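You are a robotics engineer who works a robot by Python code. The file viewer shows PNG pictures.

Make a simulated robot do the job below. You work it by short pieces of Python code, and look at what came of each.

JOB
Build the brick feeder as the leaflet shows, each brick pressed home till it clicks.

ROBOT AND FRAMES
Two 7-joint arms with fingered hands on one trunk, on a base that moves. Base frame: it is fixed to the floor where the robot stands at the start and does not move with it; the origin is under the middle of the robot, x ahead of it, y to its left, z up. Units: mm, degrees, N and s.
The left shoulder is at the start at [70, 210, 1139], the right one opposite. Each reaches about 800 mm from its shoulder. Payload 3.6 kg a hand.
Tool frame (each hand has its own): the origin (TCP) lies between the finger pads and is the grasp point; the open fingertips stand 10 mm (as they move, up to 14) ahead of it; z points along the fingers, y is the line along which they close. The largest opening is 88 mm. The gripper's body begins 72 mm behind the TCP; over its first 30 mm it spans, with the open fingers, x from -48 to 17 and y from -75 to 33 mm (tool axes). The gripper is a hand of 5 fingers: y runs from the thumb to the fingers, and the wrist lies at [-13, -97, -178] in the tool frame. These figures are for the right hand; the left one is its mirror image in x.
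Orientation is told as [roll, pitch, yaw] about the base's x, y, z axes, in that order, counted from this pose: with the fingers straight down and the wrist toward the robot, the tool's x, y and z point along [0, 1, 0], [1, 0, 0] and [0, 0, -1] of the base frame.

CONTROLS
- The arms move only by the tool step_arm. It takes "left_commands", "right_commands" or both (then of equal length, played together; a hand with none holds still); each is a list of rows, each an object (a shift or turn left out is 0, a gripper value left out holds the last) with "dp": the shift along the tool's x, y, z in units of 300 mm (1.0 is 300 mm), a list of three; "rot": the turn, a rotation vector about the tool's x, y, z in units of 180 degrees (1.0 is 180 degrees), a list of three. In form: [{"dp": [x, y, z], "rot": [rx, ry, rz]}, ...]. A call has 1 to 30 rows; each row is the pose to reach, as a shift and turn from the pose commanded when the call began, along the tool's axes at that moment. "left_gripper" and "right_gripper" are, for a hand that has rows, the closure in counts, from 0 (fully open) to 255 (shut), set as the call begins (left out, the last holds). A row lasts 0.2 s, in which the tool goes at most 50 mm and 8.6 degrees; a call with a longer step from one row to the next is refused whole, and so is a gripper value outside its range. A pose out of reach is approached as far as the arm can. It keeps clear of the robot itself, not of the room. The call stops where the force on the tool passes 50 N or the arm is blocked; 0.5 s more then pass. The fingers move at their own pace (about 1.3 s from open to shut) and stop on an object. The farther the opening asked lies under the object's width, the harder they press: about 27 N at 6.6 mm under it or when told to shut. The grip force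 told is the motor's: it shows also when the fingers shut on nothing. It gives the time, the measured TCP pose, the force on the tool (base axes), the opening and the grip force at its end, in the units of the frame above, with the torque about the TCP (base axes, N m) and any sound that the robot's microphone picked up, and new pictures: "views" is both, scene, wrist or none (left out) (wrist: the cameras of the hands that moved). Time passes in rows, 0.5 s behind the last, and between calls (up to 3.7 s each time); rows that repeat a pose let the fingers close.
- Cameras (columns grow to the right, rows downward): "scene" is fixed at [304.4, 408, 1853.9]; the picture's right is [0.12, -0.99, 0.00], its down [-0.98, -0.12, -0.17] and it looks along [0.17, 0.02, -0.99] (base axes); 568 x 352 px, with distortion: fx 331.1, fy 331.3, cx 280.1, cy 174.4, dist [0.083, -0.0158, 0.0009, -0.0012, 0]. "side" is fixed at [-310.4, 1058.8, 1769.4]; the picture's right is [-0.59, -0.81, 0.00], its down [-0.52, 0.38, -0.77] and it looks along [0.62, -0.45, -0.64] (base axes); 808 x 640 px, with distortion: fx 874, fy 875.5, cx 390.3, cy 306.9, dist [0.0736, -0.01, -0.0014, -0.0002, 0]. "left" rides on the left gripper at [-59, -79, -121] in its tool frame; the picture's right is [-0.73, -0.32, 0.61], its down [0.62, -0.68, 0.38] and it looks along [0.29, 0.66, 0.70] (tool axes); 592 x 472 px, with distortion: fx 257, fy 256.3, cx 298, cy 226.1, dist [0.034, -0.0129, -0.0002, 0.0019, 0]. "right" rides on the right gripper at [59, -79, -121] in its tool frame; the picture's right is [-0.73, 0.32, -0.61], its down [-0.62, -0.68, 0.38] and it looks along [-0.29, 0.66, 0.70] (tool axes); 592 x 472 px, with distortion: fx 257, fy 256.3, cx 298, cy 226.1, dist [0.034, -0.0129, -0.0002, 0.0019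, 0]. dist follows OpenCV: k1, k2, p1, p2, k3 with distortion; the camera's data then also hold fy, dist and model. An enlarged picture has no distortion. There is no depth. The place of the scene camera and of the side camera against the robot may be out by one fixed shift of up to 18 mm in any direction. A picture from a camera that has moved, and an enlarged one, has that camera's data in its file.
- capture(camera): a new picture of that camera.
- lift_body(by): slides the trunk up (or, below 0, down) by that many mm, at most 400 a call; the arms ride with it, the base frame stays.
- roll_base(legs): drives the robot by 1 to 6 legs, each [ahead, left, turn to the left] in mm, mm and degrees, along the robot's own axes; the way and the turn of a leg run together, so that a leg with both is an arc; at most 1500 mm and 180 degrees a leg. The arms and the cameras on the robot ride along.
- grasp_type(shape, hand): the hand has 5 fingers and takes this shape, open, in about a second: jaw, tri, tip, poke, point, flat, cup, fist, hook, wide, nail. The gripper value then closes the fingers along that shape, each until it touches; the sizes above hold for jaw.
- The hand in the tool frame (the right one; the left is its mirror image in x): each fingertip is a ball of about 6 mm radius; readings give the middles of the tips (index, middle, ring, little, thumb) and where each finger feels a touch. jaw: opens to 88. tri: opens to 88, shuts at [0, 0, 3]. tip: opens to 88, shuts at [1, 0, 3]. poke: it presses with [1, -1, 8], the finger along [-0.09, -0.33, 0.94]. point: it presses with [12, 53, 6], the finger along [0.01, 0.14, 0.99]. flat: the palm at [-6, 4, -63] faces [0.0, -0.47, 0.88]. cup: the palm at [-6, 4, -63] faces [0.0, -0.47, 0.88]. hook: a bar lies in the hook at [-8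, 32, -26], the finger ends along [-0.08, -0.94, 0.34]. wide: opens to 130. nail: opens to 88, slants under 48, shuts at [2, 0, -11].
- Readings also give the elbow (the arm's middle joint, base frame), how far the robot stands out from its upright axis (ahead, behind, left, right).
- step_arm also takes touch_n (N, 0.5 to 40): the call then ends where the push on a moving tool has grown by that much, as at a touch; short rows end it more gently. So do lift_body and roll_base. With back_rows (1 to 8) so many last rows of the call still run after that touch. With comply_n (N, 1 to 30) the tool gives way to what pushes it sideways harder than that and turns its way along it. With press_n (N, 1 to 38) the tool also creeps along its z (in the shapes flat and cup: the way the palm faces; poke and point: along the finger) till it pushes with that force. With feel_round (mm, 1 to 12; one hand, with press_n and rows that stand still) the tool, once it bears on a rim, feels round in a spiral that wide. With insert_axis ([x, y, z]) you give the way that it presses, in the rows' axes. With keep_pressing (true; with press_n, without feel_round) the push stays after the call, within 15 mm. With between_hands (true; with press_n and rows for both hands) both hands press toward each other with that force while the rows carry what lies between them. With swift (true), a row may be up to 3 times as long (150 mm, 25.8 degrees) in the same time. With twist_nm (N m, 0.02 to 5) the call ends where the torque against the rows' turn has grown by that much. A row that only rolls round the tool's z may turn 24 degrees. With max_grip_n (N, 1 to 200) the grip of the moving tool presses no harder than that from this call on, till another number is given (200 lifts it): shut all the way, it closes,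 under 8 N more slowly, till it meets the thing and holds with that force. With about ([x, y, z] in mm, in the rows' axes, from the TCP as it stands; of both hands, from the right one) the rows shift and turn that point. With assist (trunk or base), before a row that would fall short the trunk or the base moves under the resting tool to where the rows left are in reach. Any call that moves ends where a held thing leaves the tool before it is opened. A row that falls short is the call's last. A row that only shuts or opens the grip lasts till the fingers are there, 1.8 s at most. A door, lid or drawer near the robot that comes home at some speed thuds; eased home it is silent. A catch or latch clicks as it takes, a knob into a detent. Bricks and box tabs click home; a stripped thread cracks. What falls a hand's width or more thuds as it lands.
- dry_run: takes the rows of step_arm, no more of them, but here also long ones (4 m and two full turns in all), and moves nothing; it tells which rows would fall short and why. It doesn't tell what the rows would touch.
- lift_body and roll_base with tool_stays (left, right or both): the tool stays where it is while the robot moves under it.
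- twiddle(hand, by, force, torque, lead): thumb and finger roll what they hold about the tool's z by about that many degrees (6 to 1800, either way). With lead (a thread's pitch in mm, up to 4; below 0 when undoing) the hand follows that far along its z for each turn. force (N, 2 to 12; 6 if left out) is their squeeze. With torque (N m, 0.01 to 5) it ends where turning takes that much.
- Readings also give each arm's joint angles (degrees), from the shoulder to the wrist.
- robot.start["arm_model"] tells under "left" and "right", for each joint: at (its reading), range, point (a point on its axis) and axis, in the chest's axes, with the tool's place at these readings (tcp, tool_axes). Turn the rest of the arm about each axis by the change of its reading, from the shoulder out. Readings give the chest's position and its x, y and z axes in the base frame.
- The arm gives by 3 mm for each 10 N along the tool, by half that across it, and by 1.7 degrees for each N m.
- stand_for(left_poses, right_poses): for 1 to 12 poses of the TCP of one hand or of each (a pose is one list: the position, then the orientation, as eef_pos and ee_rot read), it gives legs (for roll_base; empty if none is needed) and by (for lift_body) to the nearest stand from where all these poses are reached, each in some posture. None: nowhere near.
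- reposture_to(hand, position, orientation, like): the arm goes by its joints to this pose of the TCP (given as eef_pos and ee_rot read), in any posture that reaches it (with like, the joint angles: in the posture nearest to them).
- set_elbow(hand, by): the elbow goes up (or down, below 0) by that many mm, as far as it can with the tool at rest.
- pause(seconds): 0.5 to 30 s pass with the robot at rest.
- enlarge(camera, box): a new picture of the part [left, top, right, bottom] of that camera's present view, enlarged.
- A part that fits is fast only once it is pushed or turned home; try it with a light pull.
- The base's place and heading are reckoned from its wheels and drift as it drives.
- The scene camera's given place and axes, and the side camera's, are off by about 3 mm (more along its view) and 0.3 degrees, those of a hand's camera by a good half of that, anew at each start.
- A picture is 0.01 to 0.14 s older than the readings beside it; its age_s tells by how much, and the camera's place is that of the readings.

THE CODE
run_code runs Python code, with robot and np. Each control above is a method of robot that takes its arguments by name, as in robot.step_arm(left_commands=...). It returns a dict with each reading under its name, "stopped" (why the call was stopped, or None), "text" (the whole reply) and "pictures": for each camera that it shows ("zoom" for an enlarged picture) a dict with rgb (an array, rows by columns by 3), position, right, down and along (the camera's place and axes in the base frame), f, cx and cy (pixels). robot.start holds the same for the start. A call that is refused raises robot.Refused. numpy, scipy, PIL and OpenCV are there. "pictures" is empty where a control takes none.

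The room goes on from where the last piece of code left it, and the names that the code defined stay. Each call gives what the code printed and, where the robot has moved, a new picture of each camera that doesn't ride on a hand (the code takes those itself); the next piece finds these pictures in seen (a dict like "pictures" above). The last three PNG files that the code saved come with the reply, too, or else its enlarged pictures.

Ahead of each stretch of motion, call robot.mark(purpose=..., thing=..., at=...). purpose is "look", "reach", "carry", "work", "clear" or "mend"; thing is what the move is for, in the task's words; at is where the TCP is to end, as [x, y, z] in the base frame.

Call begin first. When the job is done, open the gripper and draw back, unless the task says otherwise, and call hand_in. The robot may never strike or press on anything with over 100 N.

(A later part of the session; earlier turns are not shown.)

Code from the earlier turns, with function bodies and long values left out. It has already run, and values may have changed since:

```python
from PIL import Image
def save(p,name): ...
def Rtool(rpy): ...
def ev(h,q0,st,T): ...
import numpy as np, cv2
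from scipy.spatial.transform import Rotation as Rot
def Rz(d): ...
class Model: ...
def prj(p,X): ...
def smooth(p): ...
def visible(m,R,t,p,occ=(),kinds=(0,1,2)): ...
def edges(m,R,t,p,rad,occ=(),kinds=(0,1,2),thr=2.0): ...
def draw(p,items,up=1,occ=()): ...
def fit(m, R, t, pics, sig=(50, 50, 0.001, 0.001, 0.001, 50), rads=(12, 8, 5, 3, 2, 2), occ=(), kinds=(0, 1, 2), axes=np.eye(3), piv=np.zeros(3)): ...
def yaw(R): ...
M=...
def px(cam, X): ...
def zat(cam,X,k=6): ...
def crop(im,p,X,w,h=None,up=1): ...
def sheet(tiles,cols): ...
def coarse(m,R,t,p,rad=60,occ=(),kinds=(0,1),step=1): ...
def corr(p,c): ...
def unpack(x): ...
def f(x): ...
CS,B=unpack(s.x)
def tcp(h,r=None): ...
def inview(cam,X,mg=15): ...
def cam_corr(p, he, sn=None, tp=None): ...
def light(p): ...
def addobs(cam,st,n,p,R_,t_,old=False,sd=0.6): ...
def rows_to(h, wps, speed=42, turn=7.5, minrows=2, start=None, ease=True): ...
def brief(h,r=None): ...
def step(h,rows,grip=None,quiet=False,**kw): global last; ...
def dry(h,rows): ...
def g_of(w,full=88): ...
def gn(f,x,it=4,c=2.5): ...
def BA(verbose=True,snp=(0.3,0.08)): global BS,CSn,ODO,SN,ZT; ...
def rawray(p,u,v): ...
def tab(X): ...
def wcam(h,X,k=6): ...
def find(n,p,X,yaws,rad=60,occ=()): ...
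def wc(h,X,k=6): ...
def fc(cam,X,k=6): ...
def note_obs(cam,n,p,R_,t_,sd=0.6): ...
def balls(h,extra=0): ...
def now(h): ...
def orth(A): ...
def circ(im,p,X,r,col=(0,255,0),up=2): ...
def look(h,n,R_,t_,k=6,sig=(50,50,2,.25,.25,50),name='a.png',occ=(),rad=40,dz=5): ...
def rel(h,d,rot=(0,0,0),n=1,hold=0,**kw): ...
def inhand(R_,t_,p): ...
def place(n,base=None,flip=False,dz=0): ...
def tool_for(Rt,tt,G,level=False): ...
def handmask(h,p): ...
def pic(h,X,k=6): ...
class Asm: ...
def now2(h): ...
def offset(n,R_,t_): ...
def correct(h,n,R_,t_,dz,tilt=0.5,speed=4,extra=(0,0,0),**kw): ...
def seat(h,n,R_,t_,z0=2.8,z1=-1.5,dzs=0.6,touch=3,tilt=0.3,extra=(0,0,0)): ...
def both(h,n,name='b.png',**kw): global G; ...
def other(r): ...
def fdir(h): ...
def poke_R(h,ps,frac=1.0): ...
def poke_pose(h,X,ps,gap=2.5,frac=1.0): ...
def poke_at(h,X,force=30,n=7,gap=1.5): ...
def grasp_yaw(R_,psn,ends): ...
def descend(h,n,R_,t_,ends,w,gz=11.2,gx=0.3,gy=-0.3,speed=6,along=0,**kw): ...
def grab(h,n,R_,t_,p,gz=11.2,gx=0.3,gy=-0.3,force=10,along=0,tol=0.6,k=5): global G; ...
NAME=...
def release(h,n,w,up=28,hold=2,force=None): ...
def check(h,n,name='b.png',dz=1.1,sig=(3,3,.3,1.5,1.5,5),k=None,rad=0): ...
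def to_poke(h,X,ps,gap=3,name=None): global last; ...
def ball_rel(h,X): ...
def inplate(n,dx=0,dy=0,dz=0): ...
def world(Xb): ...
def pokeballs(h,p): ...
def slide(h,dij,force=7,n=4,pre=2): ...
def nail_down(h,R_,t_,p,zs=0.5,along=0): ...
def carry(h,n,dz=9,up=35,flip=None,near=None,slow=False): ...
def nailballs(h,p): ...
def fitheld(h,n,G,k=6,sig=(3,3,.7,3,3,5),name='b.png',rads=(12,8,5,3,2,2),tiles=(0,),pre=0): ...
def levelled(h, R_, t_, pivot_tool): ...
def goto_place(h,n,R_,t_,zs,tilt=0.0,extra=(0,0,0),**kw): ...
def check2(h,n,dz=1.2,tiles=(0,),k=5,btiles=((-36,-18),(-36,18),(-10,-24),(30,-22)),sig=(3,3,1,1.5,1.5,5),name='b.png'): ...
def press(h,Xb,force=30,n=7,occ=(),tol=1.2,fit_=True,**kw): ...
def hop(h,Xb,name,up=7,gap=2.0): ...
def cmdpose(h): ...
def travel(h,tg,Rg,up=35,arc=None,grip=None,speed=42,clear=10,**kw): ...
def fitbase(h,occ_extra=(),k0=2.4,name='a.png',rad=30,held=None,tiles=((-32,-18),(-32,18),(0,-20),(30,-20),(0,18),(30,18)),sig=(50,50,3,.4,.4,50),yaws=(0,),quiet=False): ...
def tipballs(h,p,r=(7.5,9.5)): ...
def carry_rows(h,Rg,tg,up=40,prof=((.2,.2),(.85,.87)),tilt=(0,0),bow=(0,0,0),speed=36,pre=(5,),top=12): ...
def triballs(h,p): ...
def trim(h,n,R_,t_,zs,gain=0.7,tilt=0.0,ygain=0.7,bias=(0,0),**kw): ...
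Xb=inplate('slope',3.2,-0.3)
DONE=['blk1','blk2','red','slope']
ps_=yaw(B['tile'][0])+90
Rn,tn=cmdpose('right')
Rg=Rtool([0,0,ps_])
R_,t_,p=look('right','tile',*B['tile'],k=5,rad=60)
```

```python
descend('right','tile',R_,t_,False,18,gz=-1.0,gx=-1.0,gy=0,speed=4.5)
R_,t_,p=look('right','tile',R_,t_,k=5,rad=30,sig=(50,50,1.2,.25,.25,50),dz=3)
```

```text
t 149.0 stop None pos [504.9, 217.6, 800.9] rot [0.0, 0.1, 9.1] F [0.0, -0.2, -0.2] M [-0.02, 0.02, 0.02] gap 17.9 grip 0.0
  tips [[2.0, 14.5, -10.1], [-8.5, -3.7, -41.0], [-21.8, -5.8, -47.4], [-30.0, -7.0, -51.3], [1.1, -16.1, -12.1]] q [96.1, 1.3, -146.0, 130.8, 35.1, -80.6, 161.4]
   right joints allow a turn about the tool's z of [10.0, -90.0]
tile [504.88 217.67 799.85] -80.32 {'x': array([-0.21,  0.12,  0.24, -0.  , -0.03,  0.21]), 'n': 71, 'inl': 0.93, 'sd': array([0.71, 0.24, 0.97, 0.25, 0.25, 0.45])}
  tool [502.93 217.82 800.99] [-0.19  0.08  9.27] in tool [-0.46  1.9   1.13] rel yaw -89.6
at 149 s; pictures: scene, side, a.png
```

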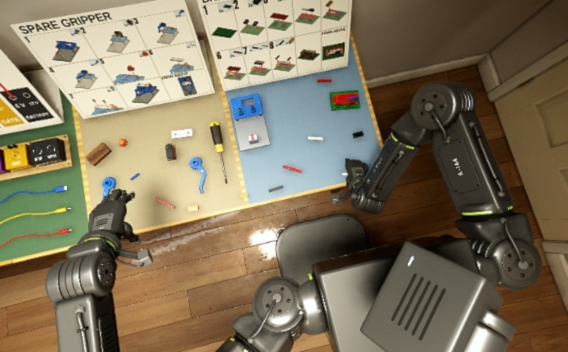

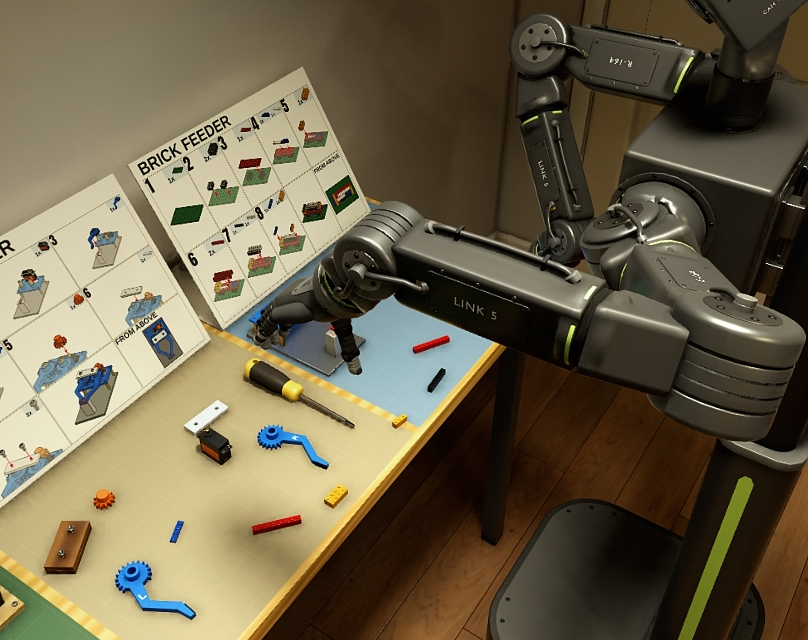

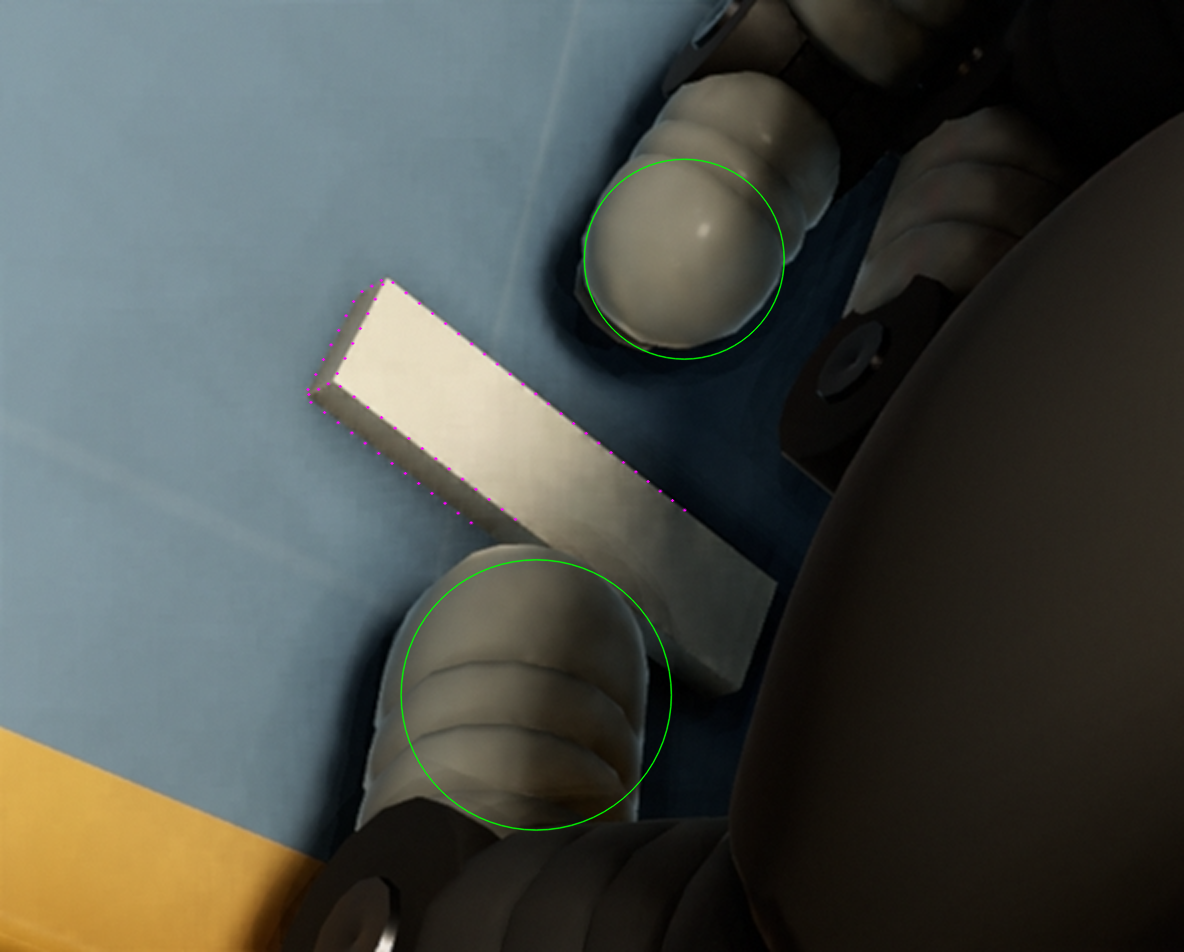

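```python
R_,t_,p=look('right','tile',R_,t_,k=5,rad=15)
brief('right')
```

```text
tile [504.74 217.7  800.02] -80.36 {'x': array([-0.25,  0.14,  0.17, -0.  , -0.02, -0.04]), 'n': 70, 'inl': 0.93, 'sd': array([0.92, 0.3 , 1.24, 0.25, 0.25, 0.45])}
  tool [502.93 217.82 800.99] [-0.19  0.08  9.27] in tool [-0.41  1.78  0.96] rel yaw -89.64
t 149.0 stop None pos [504.9, 217.6, 800.9] rot [0.0, 0.1, 9.1] F [0.0, -0.2, -0.2] M [-0.02, 0.02, 0.02] gap 17.9 grip 0.0
  tips [[2.0, 14.5, -10.1], [-8.5, -3.7, -41.0], [-21.8, -5.8, -47.4], [-30.0, -7.0, -51.3], [1.1, -16.1, -12.1]] q [96.1, 1.3, -146.0, 130.8, 35.1, -80.6, 161.4]
   right joints allow a turn about the tool's z of [10.0, -90.0]
at 149 s; pictures: a.png
```

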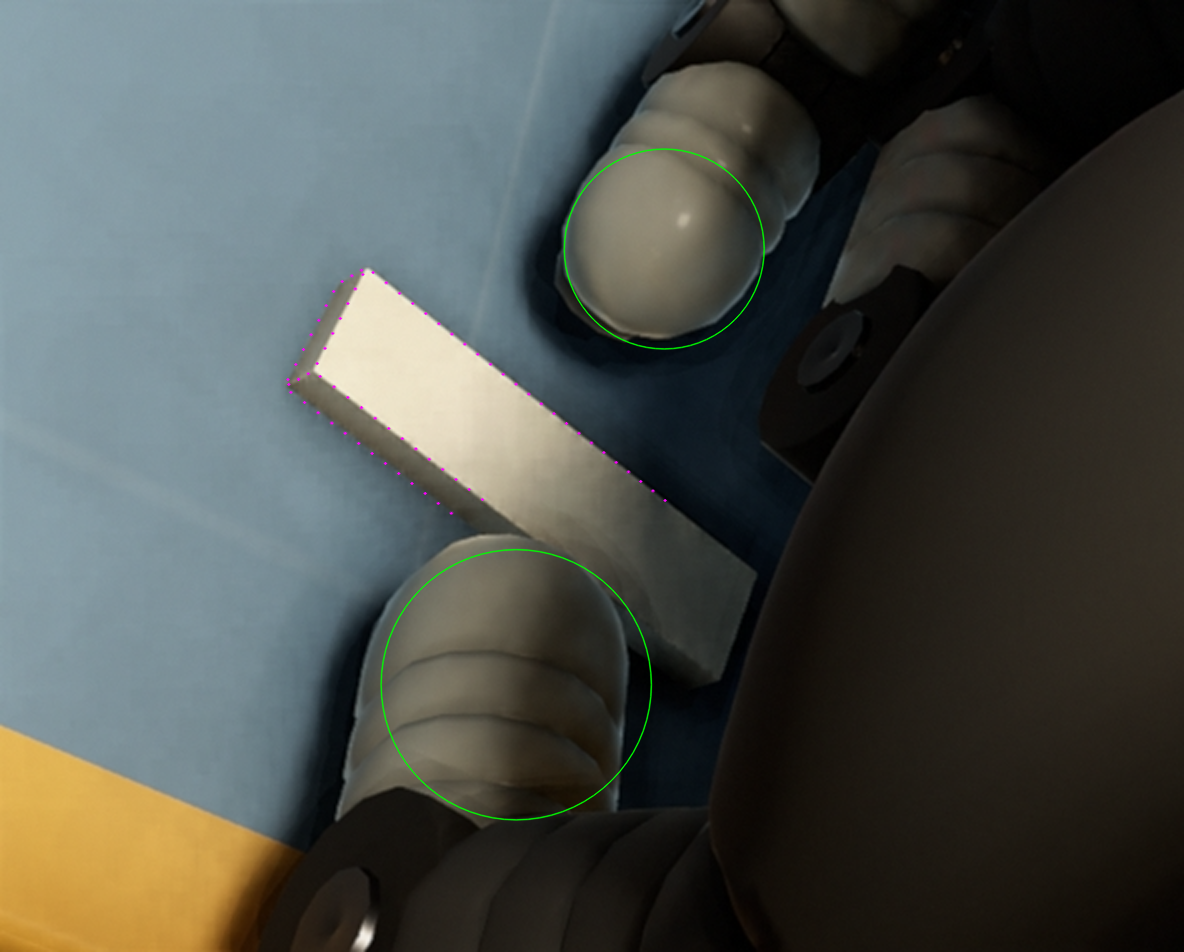

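```python
robot.mark(purpose='reach',thing=NAME['tile'],at=[506,218,795])
rel('right',[0.5,2.2,3.2],n=2,quiet=True)
r=rel('right',[0,0,0],n=5,press_n=3)
R_,t_,p=look('right','tile',R_,t_,k=5,rad=25)
```

```text
t 151.1 stop None pos [507.0, 219.1, 795.9] rot [0.0, 0.0, 9.1] F [0.6, 0.3, 2.2] M [0.05, -0.02, 0.0] gap 19.0 grip 0.0
  tips [[1.4, 14.5, -11.1], [-8.5, -3.7, -41.0], [-21.3, -6.4, -45.8], [-30.0, -7.0, -51.3], [1.8, -15.4, -12.4]] q [95.2, 2.2, -145.7, 129.8, 34.6, -80.6, 160.2]
   left_mean force [0.09, -0.05, 0.13]
   right_mean force [0.26, 0.14, 1.34]
   right_touch [[4.1, 12.1, -5.4], None, None, None, None]
   right joints allow a turn about the tool's z of [20.0, -90.0]
tile [505.13 218.53 799.23] -80.45 {'x': array([ 0.42, -0.17, -0.79, -0.01,  0.  , -0.08]), 'n': 56, 'inl': 0.93, 'sd': array([0.99, 0.35, 1.32, 0.25, 0.25, 0.54])}
  tool [506.96 220.51 794.49] [-0.06  0.13  9.24] in tool [-1.67 -2.13 -4.73] rel yaw -89.69
at 151 s; pictures: scene, side, a.png
```

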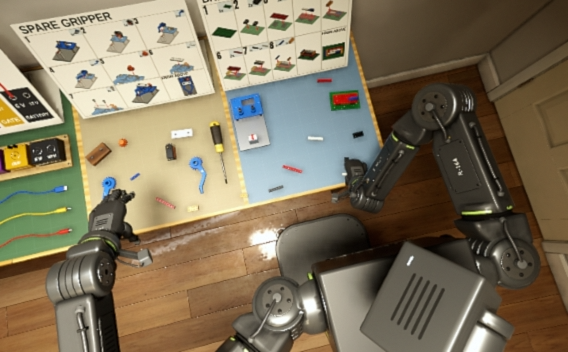

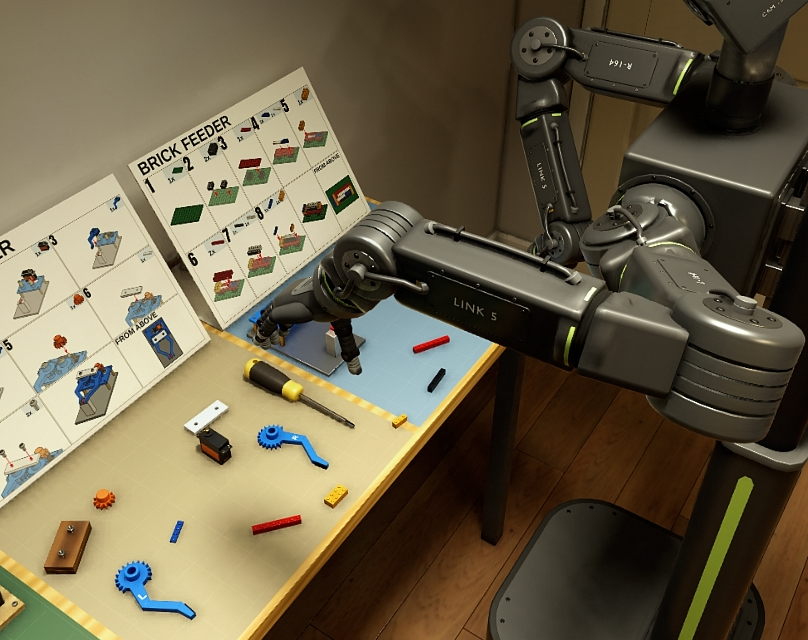

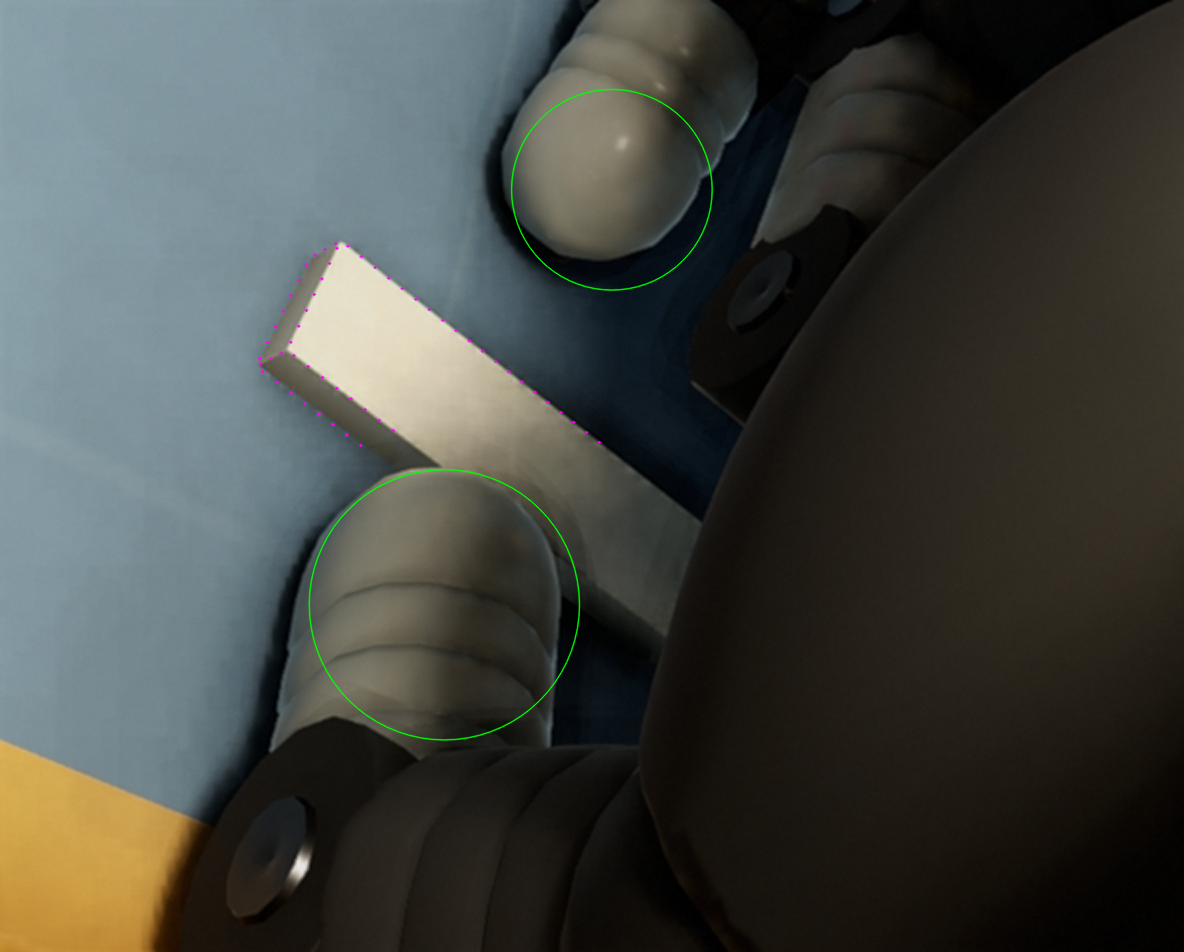

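```python
r=rel('right',[0,0,0],n=5,press_n=3,grip=255,max_grip_n=5)
R_,t_,p=look('right','tile',R_,t_,k=5,rad=25,sig=(50,50,1,2,2,50));G=inhand(R_,t_,p);print(G)
```

```text
t 152.9 stop None pos [506.6, 218.9, 795.7] rot [0.0, 0.1, 9.1] F [1.3, -0.5, 2.1] M [0.03, 0.0, -0.02] gap 4.7 grip 4.9
  tips [[3.0, 6.9, -11.5], [-7.3, -3.3, -45.2], [-20.6, -6.5, -50.2], [-30.3, -7.5, -55.4], [1.7, -10.2, -11.9]] q [95.2, 2.2, -145.7, 129.9, 34.6, -80.6, 160.2]
   left_mean force [-0.1, -0.12, 0.06]
   right_mean force [0.98, -0.06, 3.25]
   right_touch [[1.5, 4.6, -6.8], None, None, None, [-0.3, -4.5, -6.6]]
   right joints allow a turn about the tool's z of [20.0, -90.0]
tile [506.06 218.45 799.14] -80.33 {'x': array([ 0.12,  0.05, -0.09, -0.5 , -0.23,  0.12]), 'n': 37, 'inl': 0.95, 'sd': array([0.83, 0.32, 0.95, 1.57, 1.39, 1.5 ])}
  tool [506.59 220.2  794.31] [-0.1   0.21  9.23] in tool [-1.66 -0.82 -4.82] rel yaw -89.56
(array([[-1.  ,  0.01,  0.01],
       [ 0.01,  1.  , -0.01],
       [-0.01, -0.01, -1.  ]]), array([-1.66, -0.82, -4.82]))
at 153 s; pictures: scene, side, a.png
```

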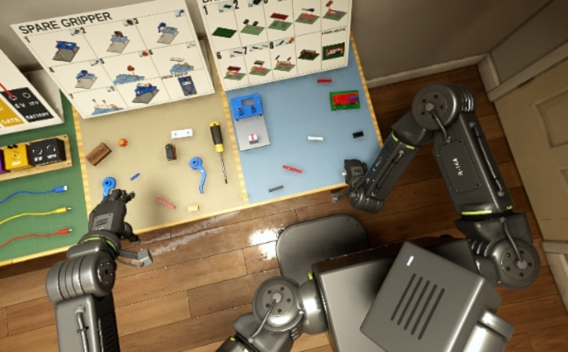

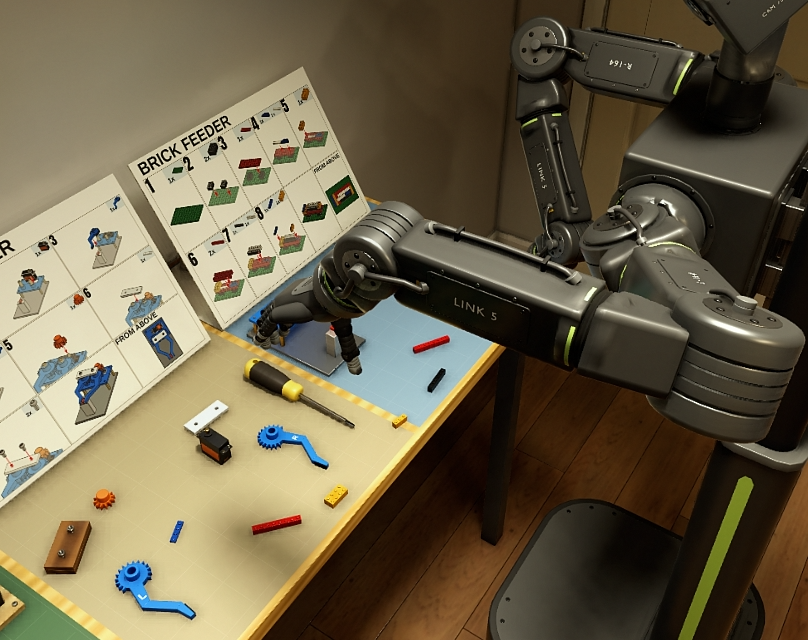

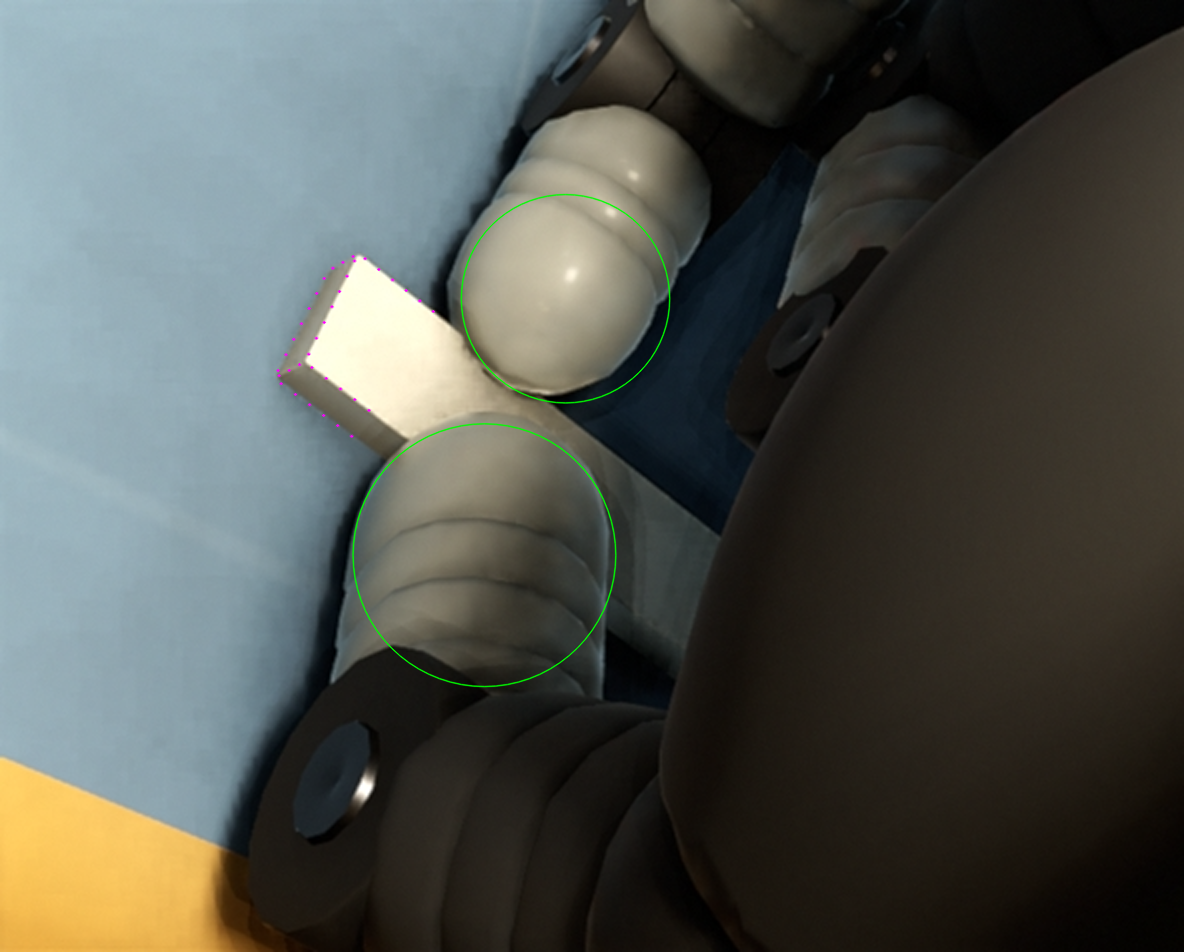

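```python
r=carry('right','tile',dz=9,near=12,slow=True,up=40)
R_,t_=both('right','tile',sig=(3,3,1,12,3,5),pre=4,k=5)
```

```text
to [745.01 259.72 820.16] [ 0.   0.  11.7] flip 0
13 rows
t 156.1 stop None pos [745.7, 260.5, 819.9] rot [0.2, 0.0, 12.1] F [-0.2, -0.1, -0.2] M [0.0, -0.03, -0.01] gap 3.8 grip 4.9
  tips [[3.6, 6.1, -10.8], [-7.5, -2.7, -48.7], [-21.2, -5.0, -54.6], [-30.4, -4.5, -58.2], [1.7, -10.2, -11.9]] q [88.8, 26.6, -123.4, 92.5, 41.9, -55.3, 102.2]
   right_touch [[-0.2, 2.4, -5.5], None, None, None, [-0.9, -6.3, -5.8]]
   right joints allow a turn about the tool's z of [90.0, -50.0]
base [750.75 250.42 801.15] 12.23 tilt [0.03 0.09] {'n': 1432, 'inl': 0.8, 'sd': array([0.05, 0.03, 0.08, 0.07, 0.07, 0.04])}
tile in hand [-0.35 -2.12 -4.9 ] tilt in tool [  6.02   0.02 -56.98] {'x': array([-0.24,  1.53, -0.03,  1.18, -1.26, -5.69]), 'n': 32, 'inl': 0.66, 'sd': array([0.41, 0.74, 0.94, 2.36, 2.55, 1.62])}
tile off place (i,j,z) mm [-2.03  0.26  8.38] turn [-0.54 -5.8   9.15]
at 156 s; pictures: scene, side, b.png
```

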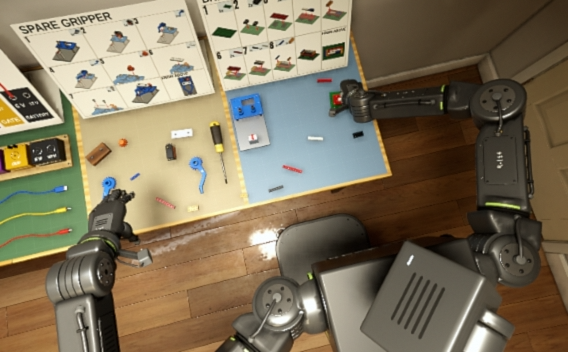

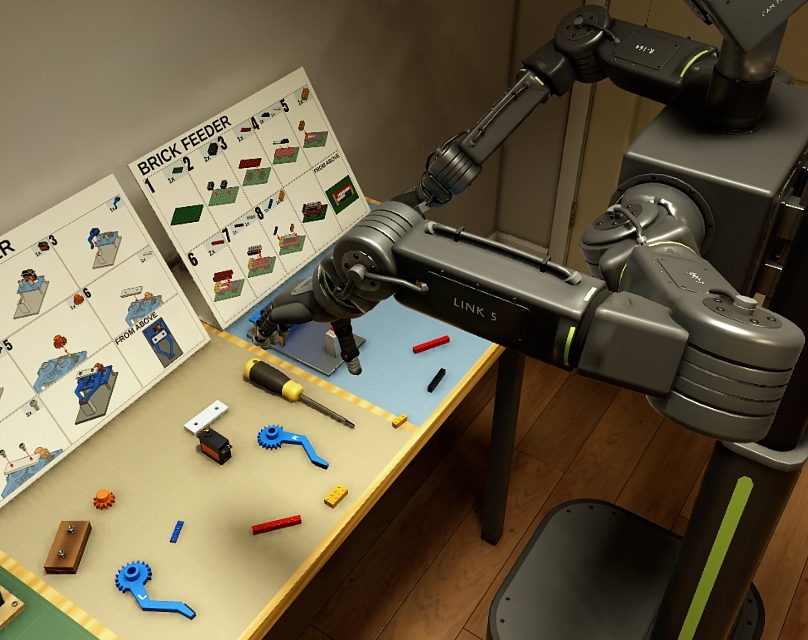

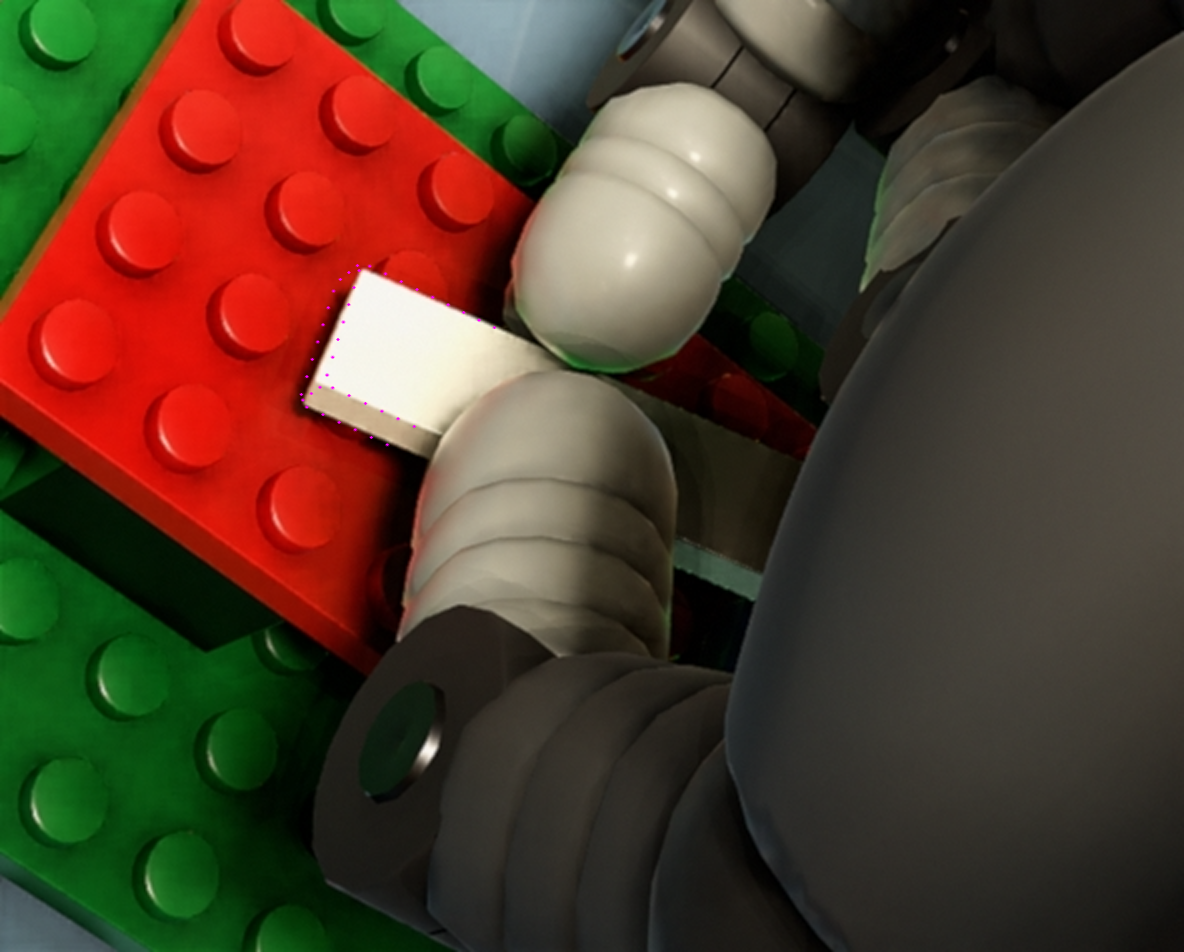

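```python
def gam(im,g=0.55): return (255*(im/255.)**g).astype(np.uint8)
p=pic('right',t_+[0,0,2],6)
im=draw(p,[(M['tile'],R_,t_)],2)
Image.fromarray(gam(im)).save('a.png');print(p['rgb'].shape,p['f'],p['cx'],p['cy'])
```

```text
(476, 592, 3) 1555.0 308.2 -63.6
at 156 s; pictures: a.png
```

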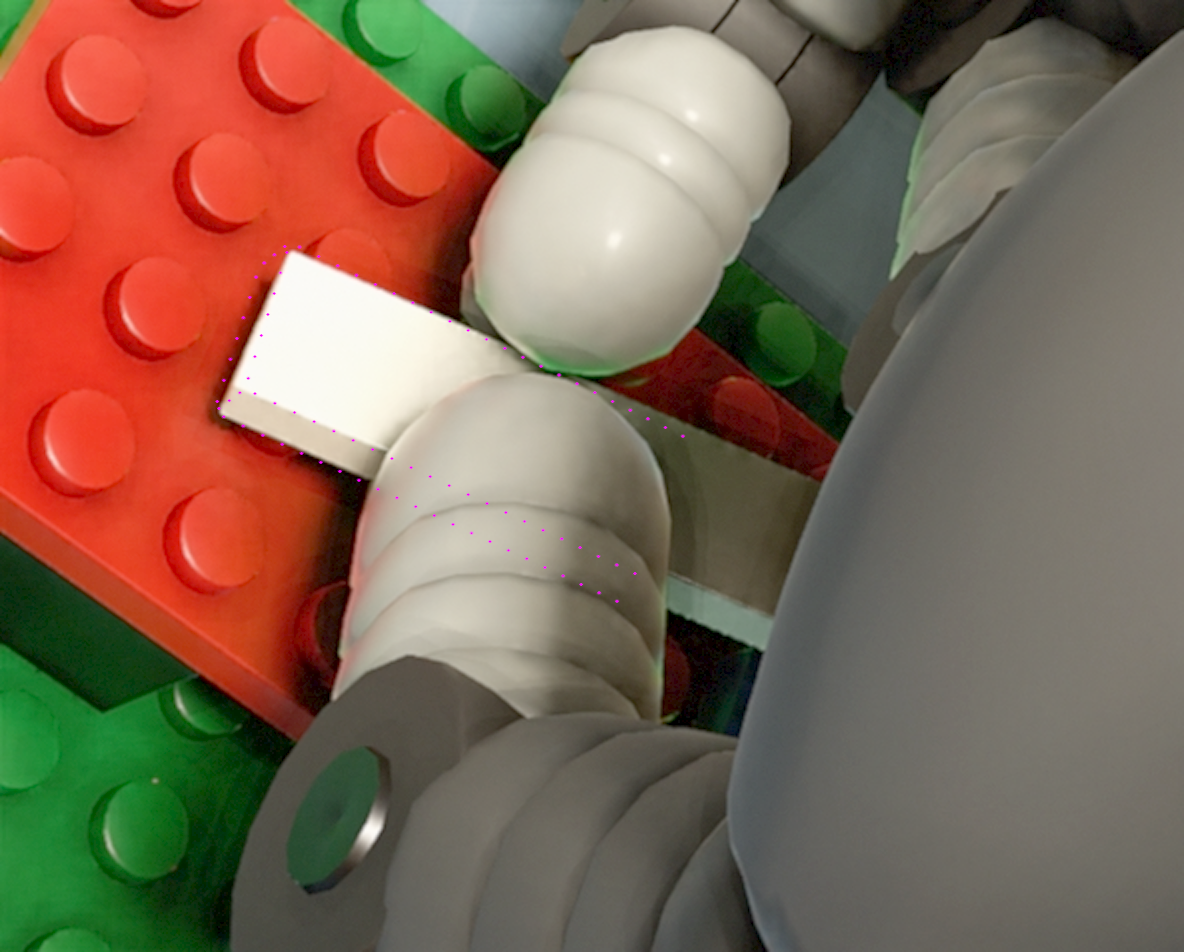

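```python
from scipy.optimize import least_squares
def manfit(n,R0,t0,p,pts,lines,up=2,prior=None):
    def f(x):
        R=Rot.from_rotvec(x[3:]).as_matrix()@R0;t=t0+x[:3];res=[]
        for X,uv in pts: res+=list(prj(p,(R@np.array(X,float)+t)[None])[0]-((np.array(uv)+.5)/up-.5))
        for Xa,Xb_,uvs in lines:
            a,b=prj(p,np.array([Xa,Xb_],float)@R.T+t);d=(b-a)/np.linalg.norm(b-a)
            for uv in uvs: w=((np.array(uv)+.5)/up-.5)-a;res.append(d[0]*w[1]-d[1]*w[0])
        if prior is not None: res+=list(prior(R,t))
        return np.array(res)
    s=least_squares(f,np.zeros(6),x_scale=[1,1,1,.02,.02,.02]);J=s.jac;sd=np.sqrt(np.diag(np.linalg.inv(J.T@J)))*.6
    print('res',s.fun.round(1),'sd',sd[:3],sd[3:]*57.3)
    return Rot.from_rotvec(s.x[3:]).as_matrix()@R0,t0+s.x[:3]
print(M['tile'].P.min(0),M['tile'].P.max(0),G[0])
a,b,hh=15.9,3.9,3.2
# model x: to the right (−tool x); model y: +tool y
pts=[((-a,b,hh),(290,250)),((-a,-b,hh),(232,385)),((-a,-b,0),(219,411))]
lines=[((-a,b,hh),(a,b,hh),[(400,296),(500,340),(620,392),(810,478)]),((-a,-b,hh),(a,-b,hh),[(300,413),(385,450),(675,573),(772,616)]),((-a,-b,0),(a,-b,0),[(300,447),(370,479),(670,611),(765,652)])]
R1,t1=manfit('tile',R_,t_,p,pts,lines);print(inhand(R1,t1,p));offset('tile',R1,t1)
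def softmask(p,polys,up=2):
    m=np.zeros(p['rgb'].shape[:2],np.uint8)
    for P in polys: cv2.fillPoly(m,[(np.array(P)*p['f']+[p['cx'],p['cy']]).round().astype(np.int32)],1)
    return m>0
def normpoly(p,P,up=2): return (np.array(P,float)/up-[p['cx'],p['cy']])/p['f']
MK=[normpoly(p,[(540,360),(470,375),(410,410),(360,470),(335,580),(320,700),(230,850),(200,1100),(1400,1100),(1400,0),(1184,10),(1000,170),(900,300),(815,440),(760,600),(725,725),(680,715),(685,510),(660,430),(600,368)]),
    normpoly(p,[(450,300),(470,200),(560,40),(700,0),(900,0),(800,180),(735,290),(680,370),(590,390),(520,370)])]
p['mask']=softmask(p,MK)
R2,t2,inf=fit(M['tile'],R1,t1,[p],sig=(3,3,3,10,10,10),rads=(4,3,2,2));print(inf,inhand(R2,t2,p));offset('tile',R2,t2)
Image.fromarray(gam(draw(p,[(M['tile'],R2,t2)],2))).save('a.png')
```

```text
[-15.9  -3.9   0. ] [15.9  3.9  3.2] [[-0.98  0.16  0.11]
 [ 0.16  0.99  0.  ]
 [-0.1   0.02 -0.99]]
res [ 0.4 -0.5  0.4 -1.  -0.5  0.9 -0.4 -0.3 -0.6  0.6  0.3  0.4 -1.1 -0.7 -0.7  0.1  0.9  0.8] sd [0.42 0.13 0.6 ] [0.91 0.69 0.53]
(array([[-0.94,  0.06,  0.35],
       [ 0.06,  1.  , -0.02],
       [-0.35,  0.  , -0.94]]), array([-1.77, -1.1 , -4.59]))
tile off place (i,j,z) mm [-0.61  1.27  8.06] turn [  0.39 -20.18   3.37]
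{'x': array([-0.03,  0.04, -0.  , -0.12, -1.43,  0.12]), 'n': 60, 'inl': 0.97, 'sd': array([1.08, 0.31, 1.48, 1.36, 1.7 , 0.92])} (array([[-0.93,  0.06,  0.35],
       [ 0.05,  1.  , -0.04],
       [-0.36, -0.02, -0.93]]), array([-1.72, -1.13, -4.59]))
tile off place (i,j,z) mm [-0.65  1.25  8.06] turn [  1.76 -20.64   3.24]
at 156 s; pictures: a.png
```

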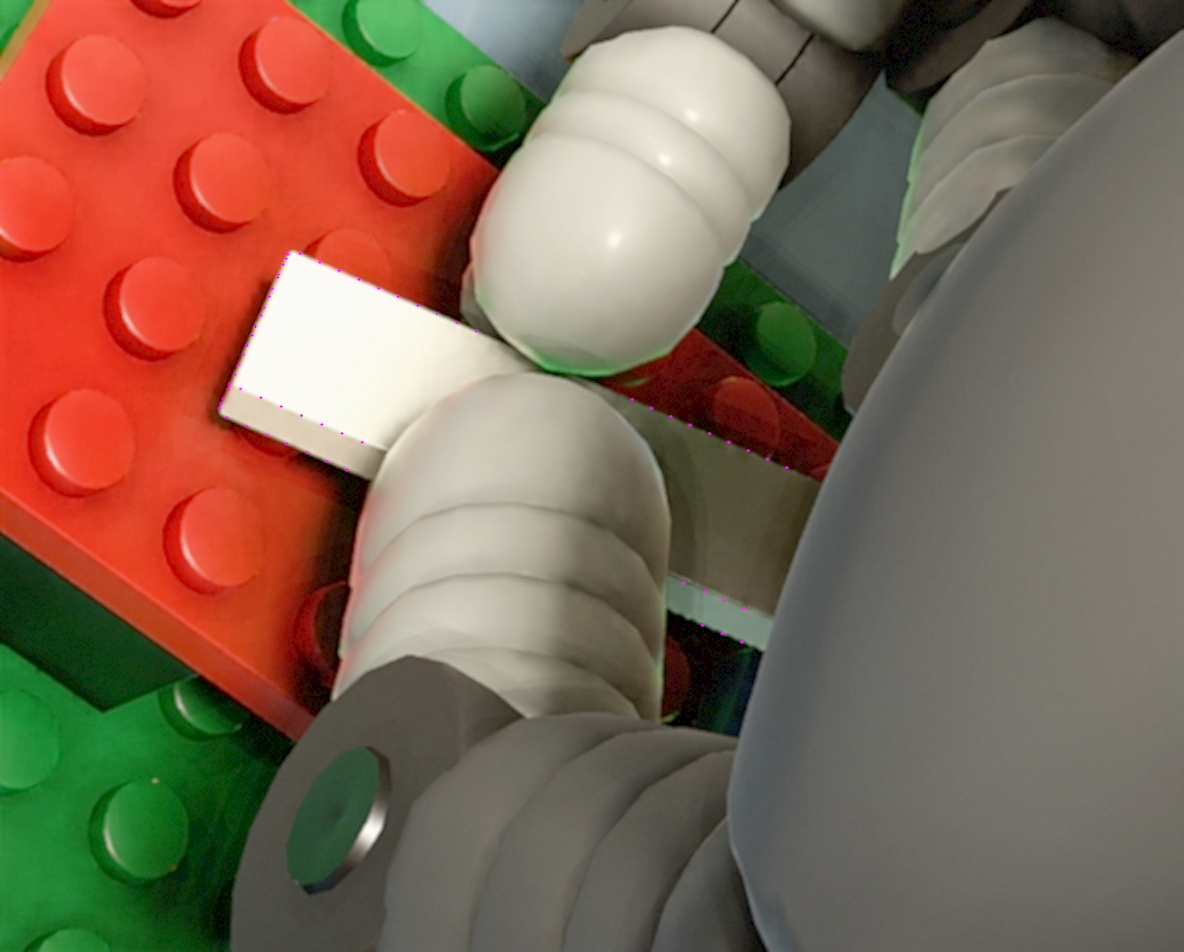

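```python
G=inhand(R2,t2,p)
def fitheld2(h,n,G,MK,k=6,sig=(2,2,.7,3,15,5),tilts=(0,),name='b.png',rads=(8,6,4,3,2,2),pv=(-2.5,0,-6),tiles=(0,)):
    Rn,tn=now2(h);ps=[pic(h,tn+Rn@G[1]+Rn@G[0]@np.array([x,0,M[n].h*.6]),k) for x in tiles];p=ps[0]
    for q in ps:q['mask']=softmask(q,MK)
    best=None
    for a in tilts:
        dR=Rot.from_rotvec([0,np.radians(a),0]).as_matrix();g=(dR@G[0],np.array(pv)+dR@(G[1]-pv))
        R_,t_,inf=fit(M[n],Rn@g[0],tn+Rn@g[1],ps,sig=sig,rads=rads,axes=Rn,piv=np.array([0,0,M[n].h*.5]))
        sc=inf['inl']*inf['n']-.3*np.sum((inf['x']/np.array(sig))**2)
        if len(tilts)>1:print('  ',a,inf['inl'],inf['n'],inf['x'],inhand(R_,t_,p)[1])
        if best is None or sc>best[0]:best=(sc,R_,t_,inf)
    _,R_,t_,inf=best;G2=inhand(R_,t_,p);print(n,'in hand',G2[1],'tilt in tool',G2[0][:,2]*57.3,inf)
    if name: Image.fromarray(gam(np.hstack([draw(q,[(M[n],R_,t_)],2 if len(ps)==1 else 1.4) for q in ps]),.7)).save(name)
    return G2,R_,t_
Rl,tl=levelled('right',R2,t2,(-2.5,-1,-6));offset('tile',Rl,tl)
r=goto_place('right','tile',Rl,tl,[7.5,6,4.8,3.8],extra=(-0.4,0,0))
fitbase('right',held=('tile',G),name=None)
G,R_,t_=fitheld2('right','tile',G,MK,tilts=(0,7,13,19));offset('tile',R_,t_)
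```

```text
tile off place (i,j,z) mm [-1.1   1.2   8.43] turn [ 0.   -0.    3.28]
tile off place (i,j,z) mm [-1.1   1.2   8.43] turn [ 0.   -0.    3.28]
t 157.4 stop None pos [745.2, 256.8, 817.0] rot [0.0, 0.1, 8.3] F [-0.3, 0.0, -0.1] M [0.0, 0.02, 0.04] gap 3.8 grip 5.3
  tips [[3.6, 6.1, -10.8], [-7.5, -2.7, -48.7], [-21.2, -5.0, -54.6], [-30.4, -4.5, -58.2], [1.7, -10.2, -11.9]] q [88.0, 26.1, -122.7, 92.3, 42.1, -58.1, 104.8]
   right_touch [[0.1, 1.4, -6.4], None, None, None, [-1.8, -6.2, -5.9]]
   right joints allow a turn about the tool's z of [80.0, -50.0]
base [749.4  249.85 799.51] 12.13 tilt [0.06 0.25] {'n': 1410, 'inl': 0.81, 'sd': array([0.06, 0.03, 0.09, 0.08, 0.07, 0.04])}
   0 0.96 57 [-0.05  0.01  0.03  0.38  4.19  0.06] [-1.67 -1.12 -4.52]
   7 0.96 57 [ 0.02 -0.08  0.06  0.39 -2.75  0.03] [-1.62 -1.21 -4.66]
   13 0.7 43 [ 0.14  0.5   0.01  0.4  -6.02  2.5 ] [-1.46 -0.65 -4.82]
   19 0.43 28 [ 0.35 -0.31  0.03 -0.26 -1.92  0.73] [-1.01 -1.43 -4.88]
tile in hand [-1.62 -1.21 -4.66] tilt in tool [ 16.32  -1.98 -54.89] {'x': array([ 0.02, -0.08,  0.06,  0.39, -2.75,  0.03]), 'n': 57, 'inl': 0.96, 'sd': array([0.24, 0.42, 0.63, 1.32, 1.43, 0.87])}
tile off place (i,j,z) mm [ 1.37 -0.47  5.71] turn [  0.93 -16.49  -0.4 ]
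at 157 s; pictures: scene, side, b.png
```

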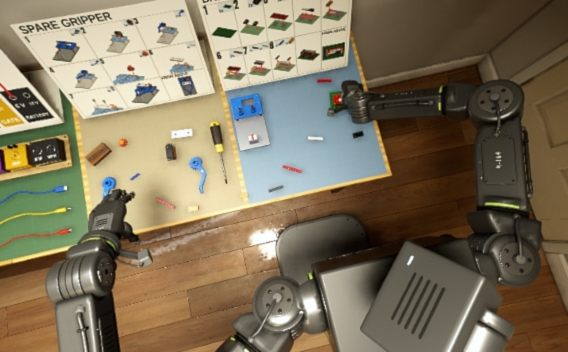

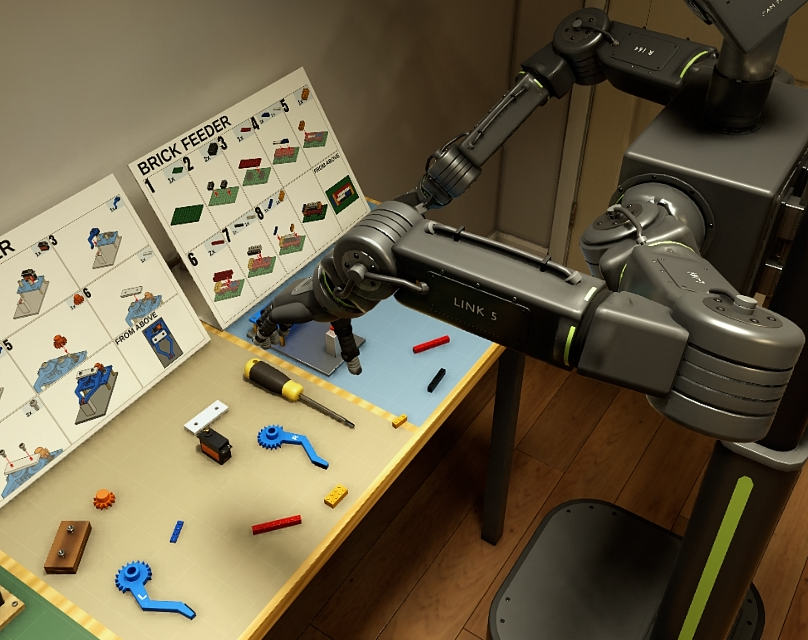

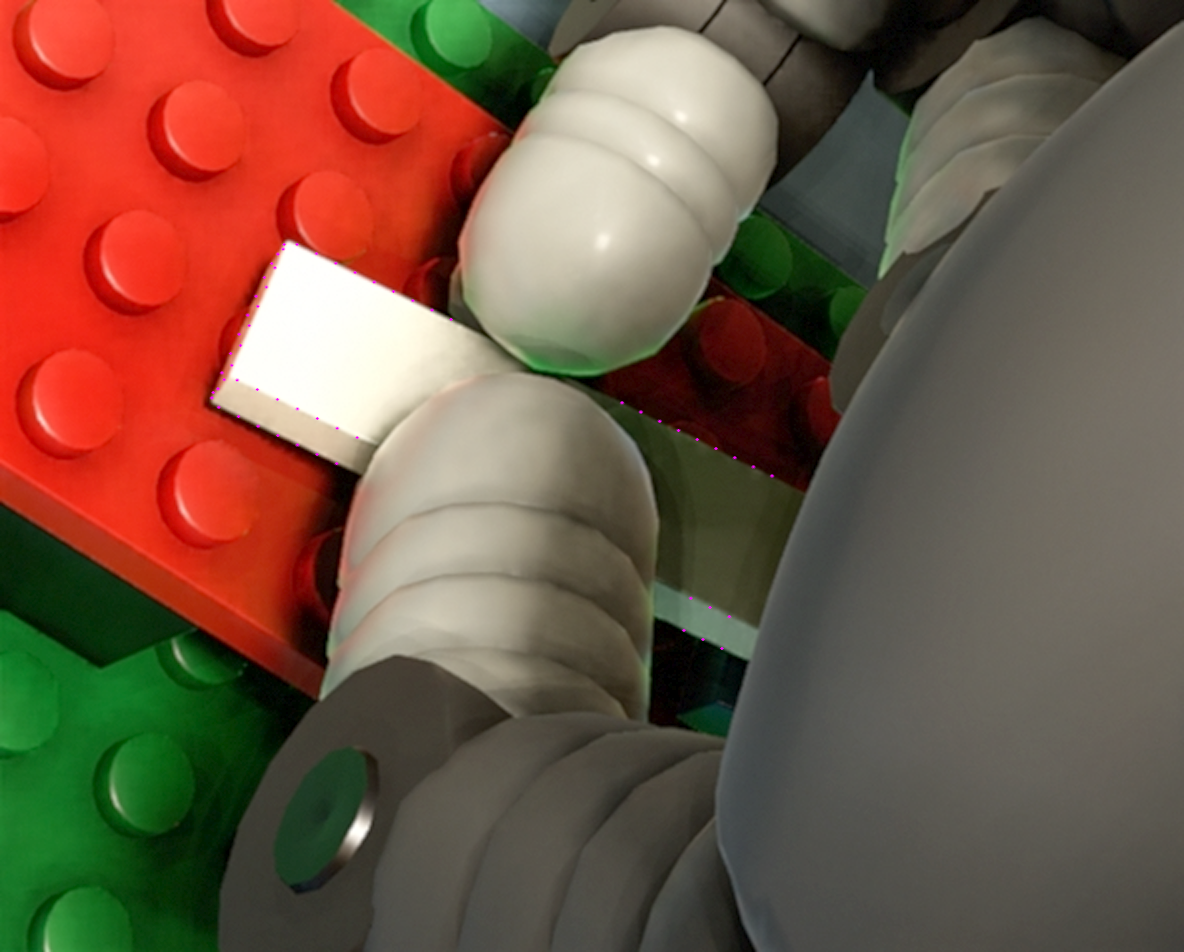

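```python
Rl,tl=levelled('right',R_,t_,(-2.0,-1,-6))
r=trim('right','tile',Rl,tl,[5.0,4.1,3.2],gain=0.85,bias=(-0.4,0.1))
fitbase('right',held=('tile',G),name=None)
G,R_,t_=fitheld2('right','tile',G,MK,tilts=(3,7,11,15));offset('tile',R_,t_)
```

```text
tile off place (i,j,z) mm [ 1.01 -0.49  5.88] turn [ 0.   -0.   -0.41]
t 158.2 stop None pos [744.2, 259.1, 814.0] rot [-0.1, 0.3, 8.8] F [-0.7, -0.1, 0.0] M [0.01, 0.02, -0.01] gap 3.7 grip 5.2
  tips [[3.6, 6.1, -10.8], [-7.5, -2.7, -48.7], [-21.2, -5.0, -54.6], [-30.4, -4.5, -58.2], [2.6, -8.9, -12.1]] q [87.6, 25.8, -122.6, 91.7, 42.0, -57.7, 104.4]
   right_touch [[2.5, 1.9, -6.5], None, None, None, [2.8, -5.8, -5.2]]
   right joints allow a turn about the tool's z of [80.0, -50.0]
base [749.38 249.99 801.21] 12.16 tilt [0.12 0.11] {'n': 1307, 'inl': 0.8, 'sd': array([0.06, 0.03, 0.09, 0.08, 0.07, 0.05])}
   3 0.58 43 [-0.07  0.67 -0.06 -0.13  0.26  2.34] [-1.61 -0.56 -4.76]
   7 0.61 49 [-0.22  0.51 -0.04 -0.42 -7.15  5.24] [-1.88 -0.72 -4.86]
   11 0.96 56 [ 0.19 -0.43  0.26  2.95 -3.98  5.85] [-1.3  -1.74 -4.6 ]
   15 0.93 41 [-0.2  -0.46  0.26  3.54 -4.38  3.35] [-1.62 -1.78 -4.68]
tile in hand [-1.3  -1.74 -4.6 ] tilt in tool [  9.5    1.71 -56.48] {'x': array([ 0.19, -0.43,  0.26,  2.95, -3.98,  5.85]), 'n': 56, 'inl': 0.96, 'sd': array([0.25, 0.44, 0.64, 1.14, 1.24, 0.83])}
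tile off place (i,j,z) mm [-1.24 -0.85  3.14] turn [-1.91 -9.49 -5.7 ]
at 158 s; pictures: scene, side, b.png
```

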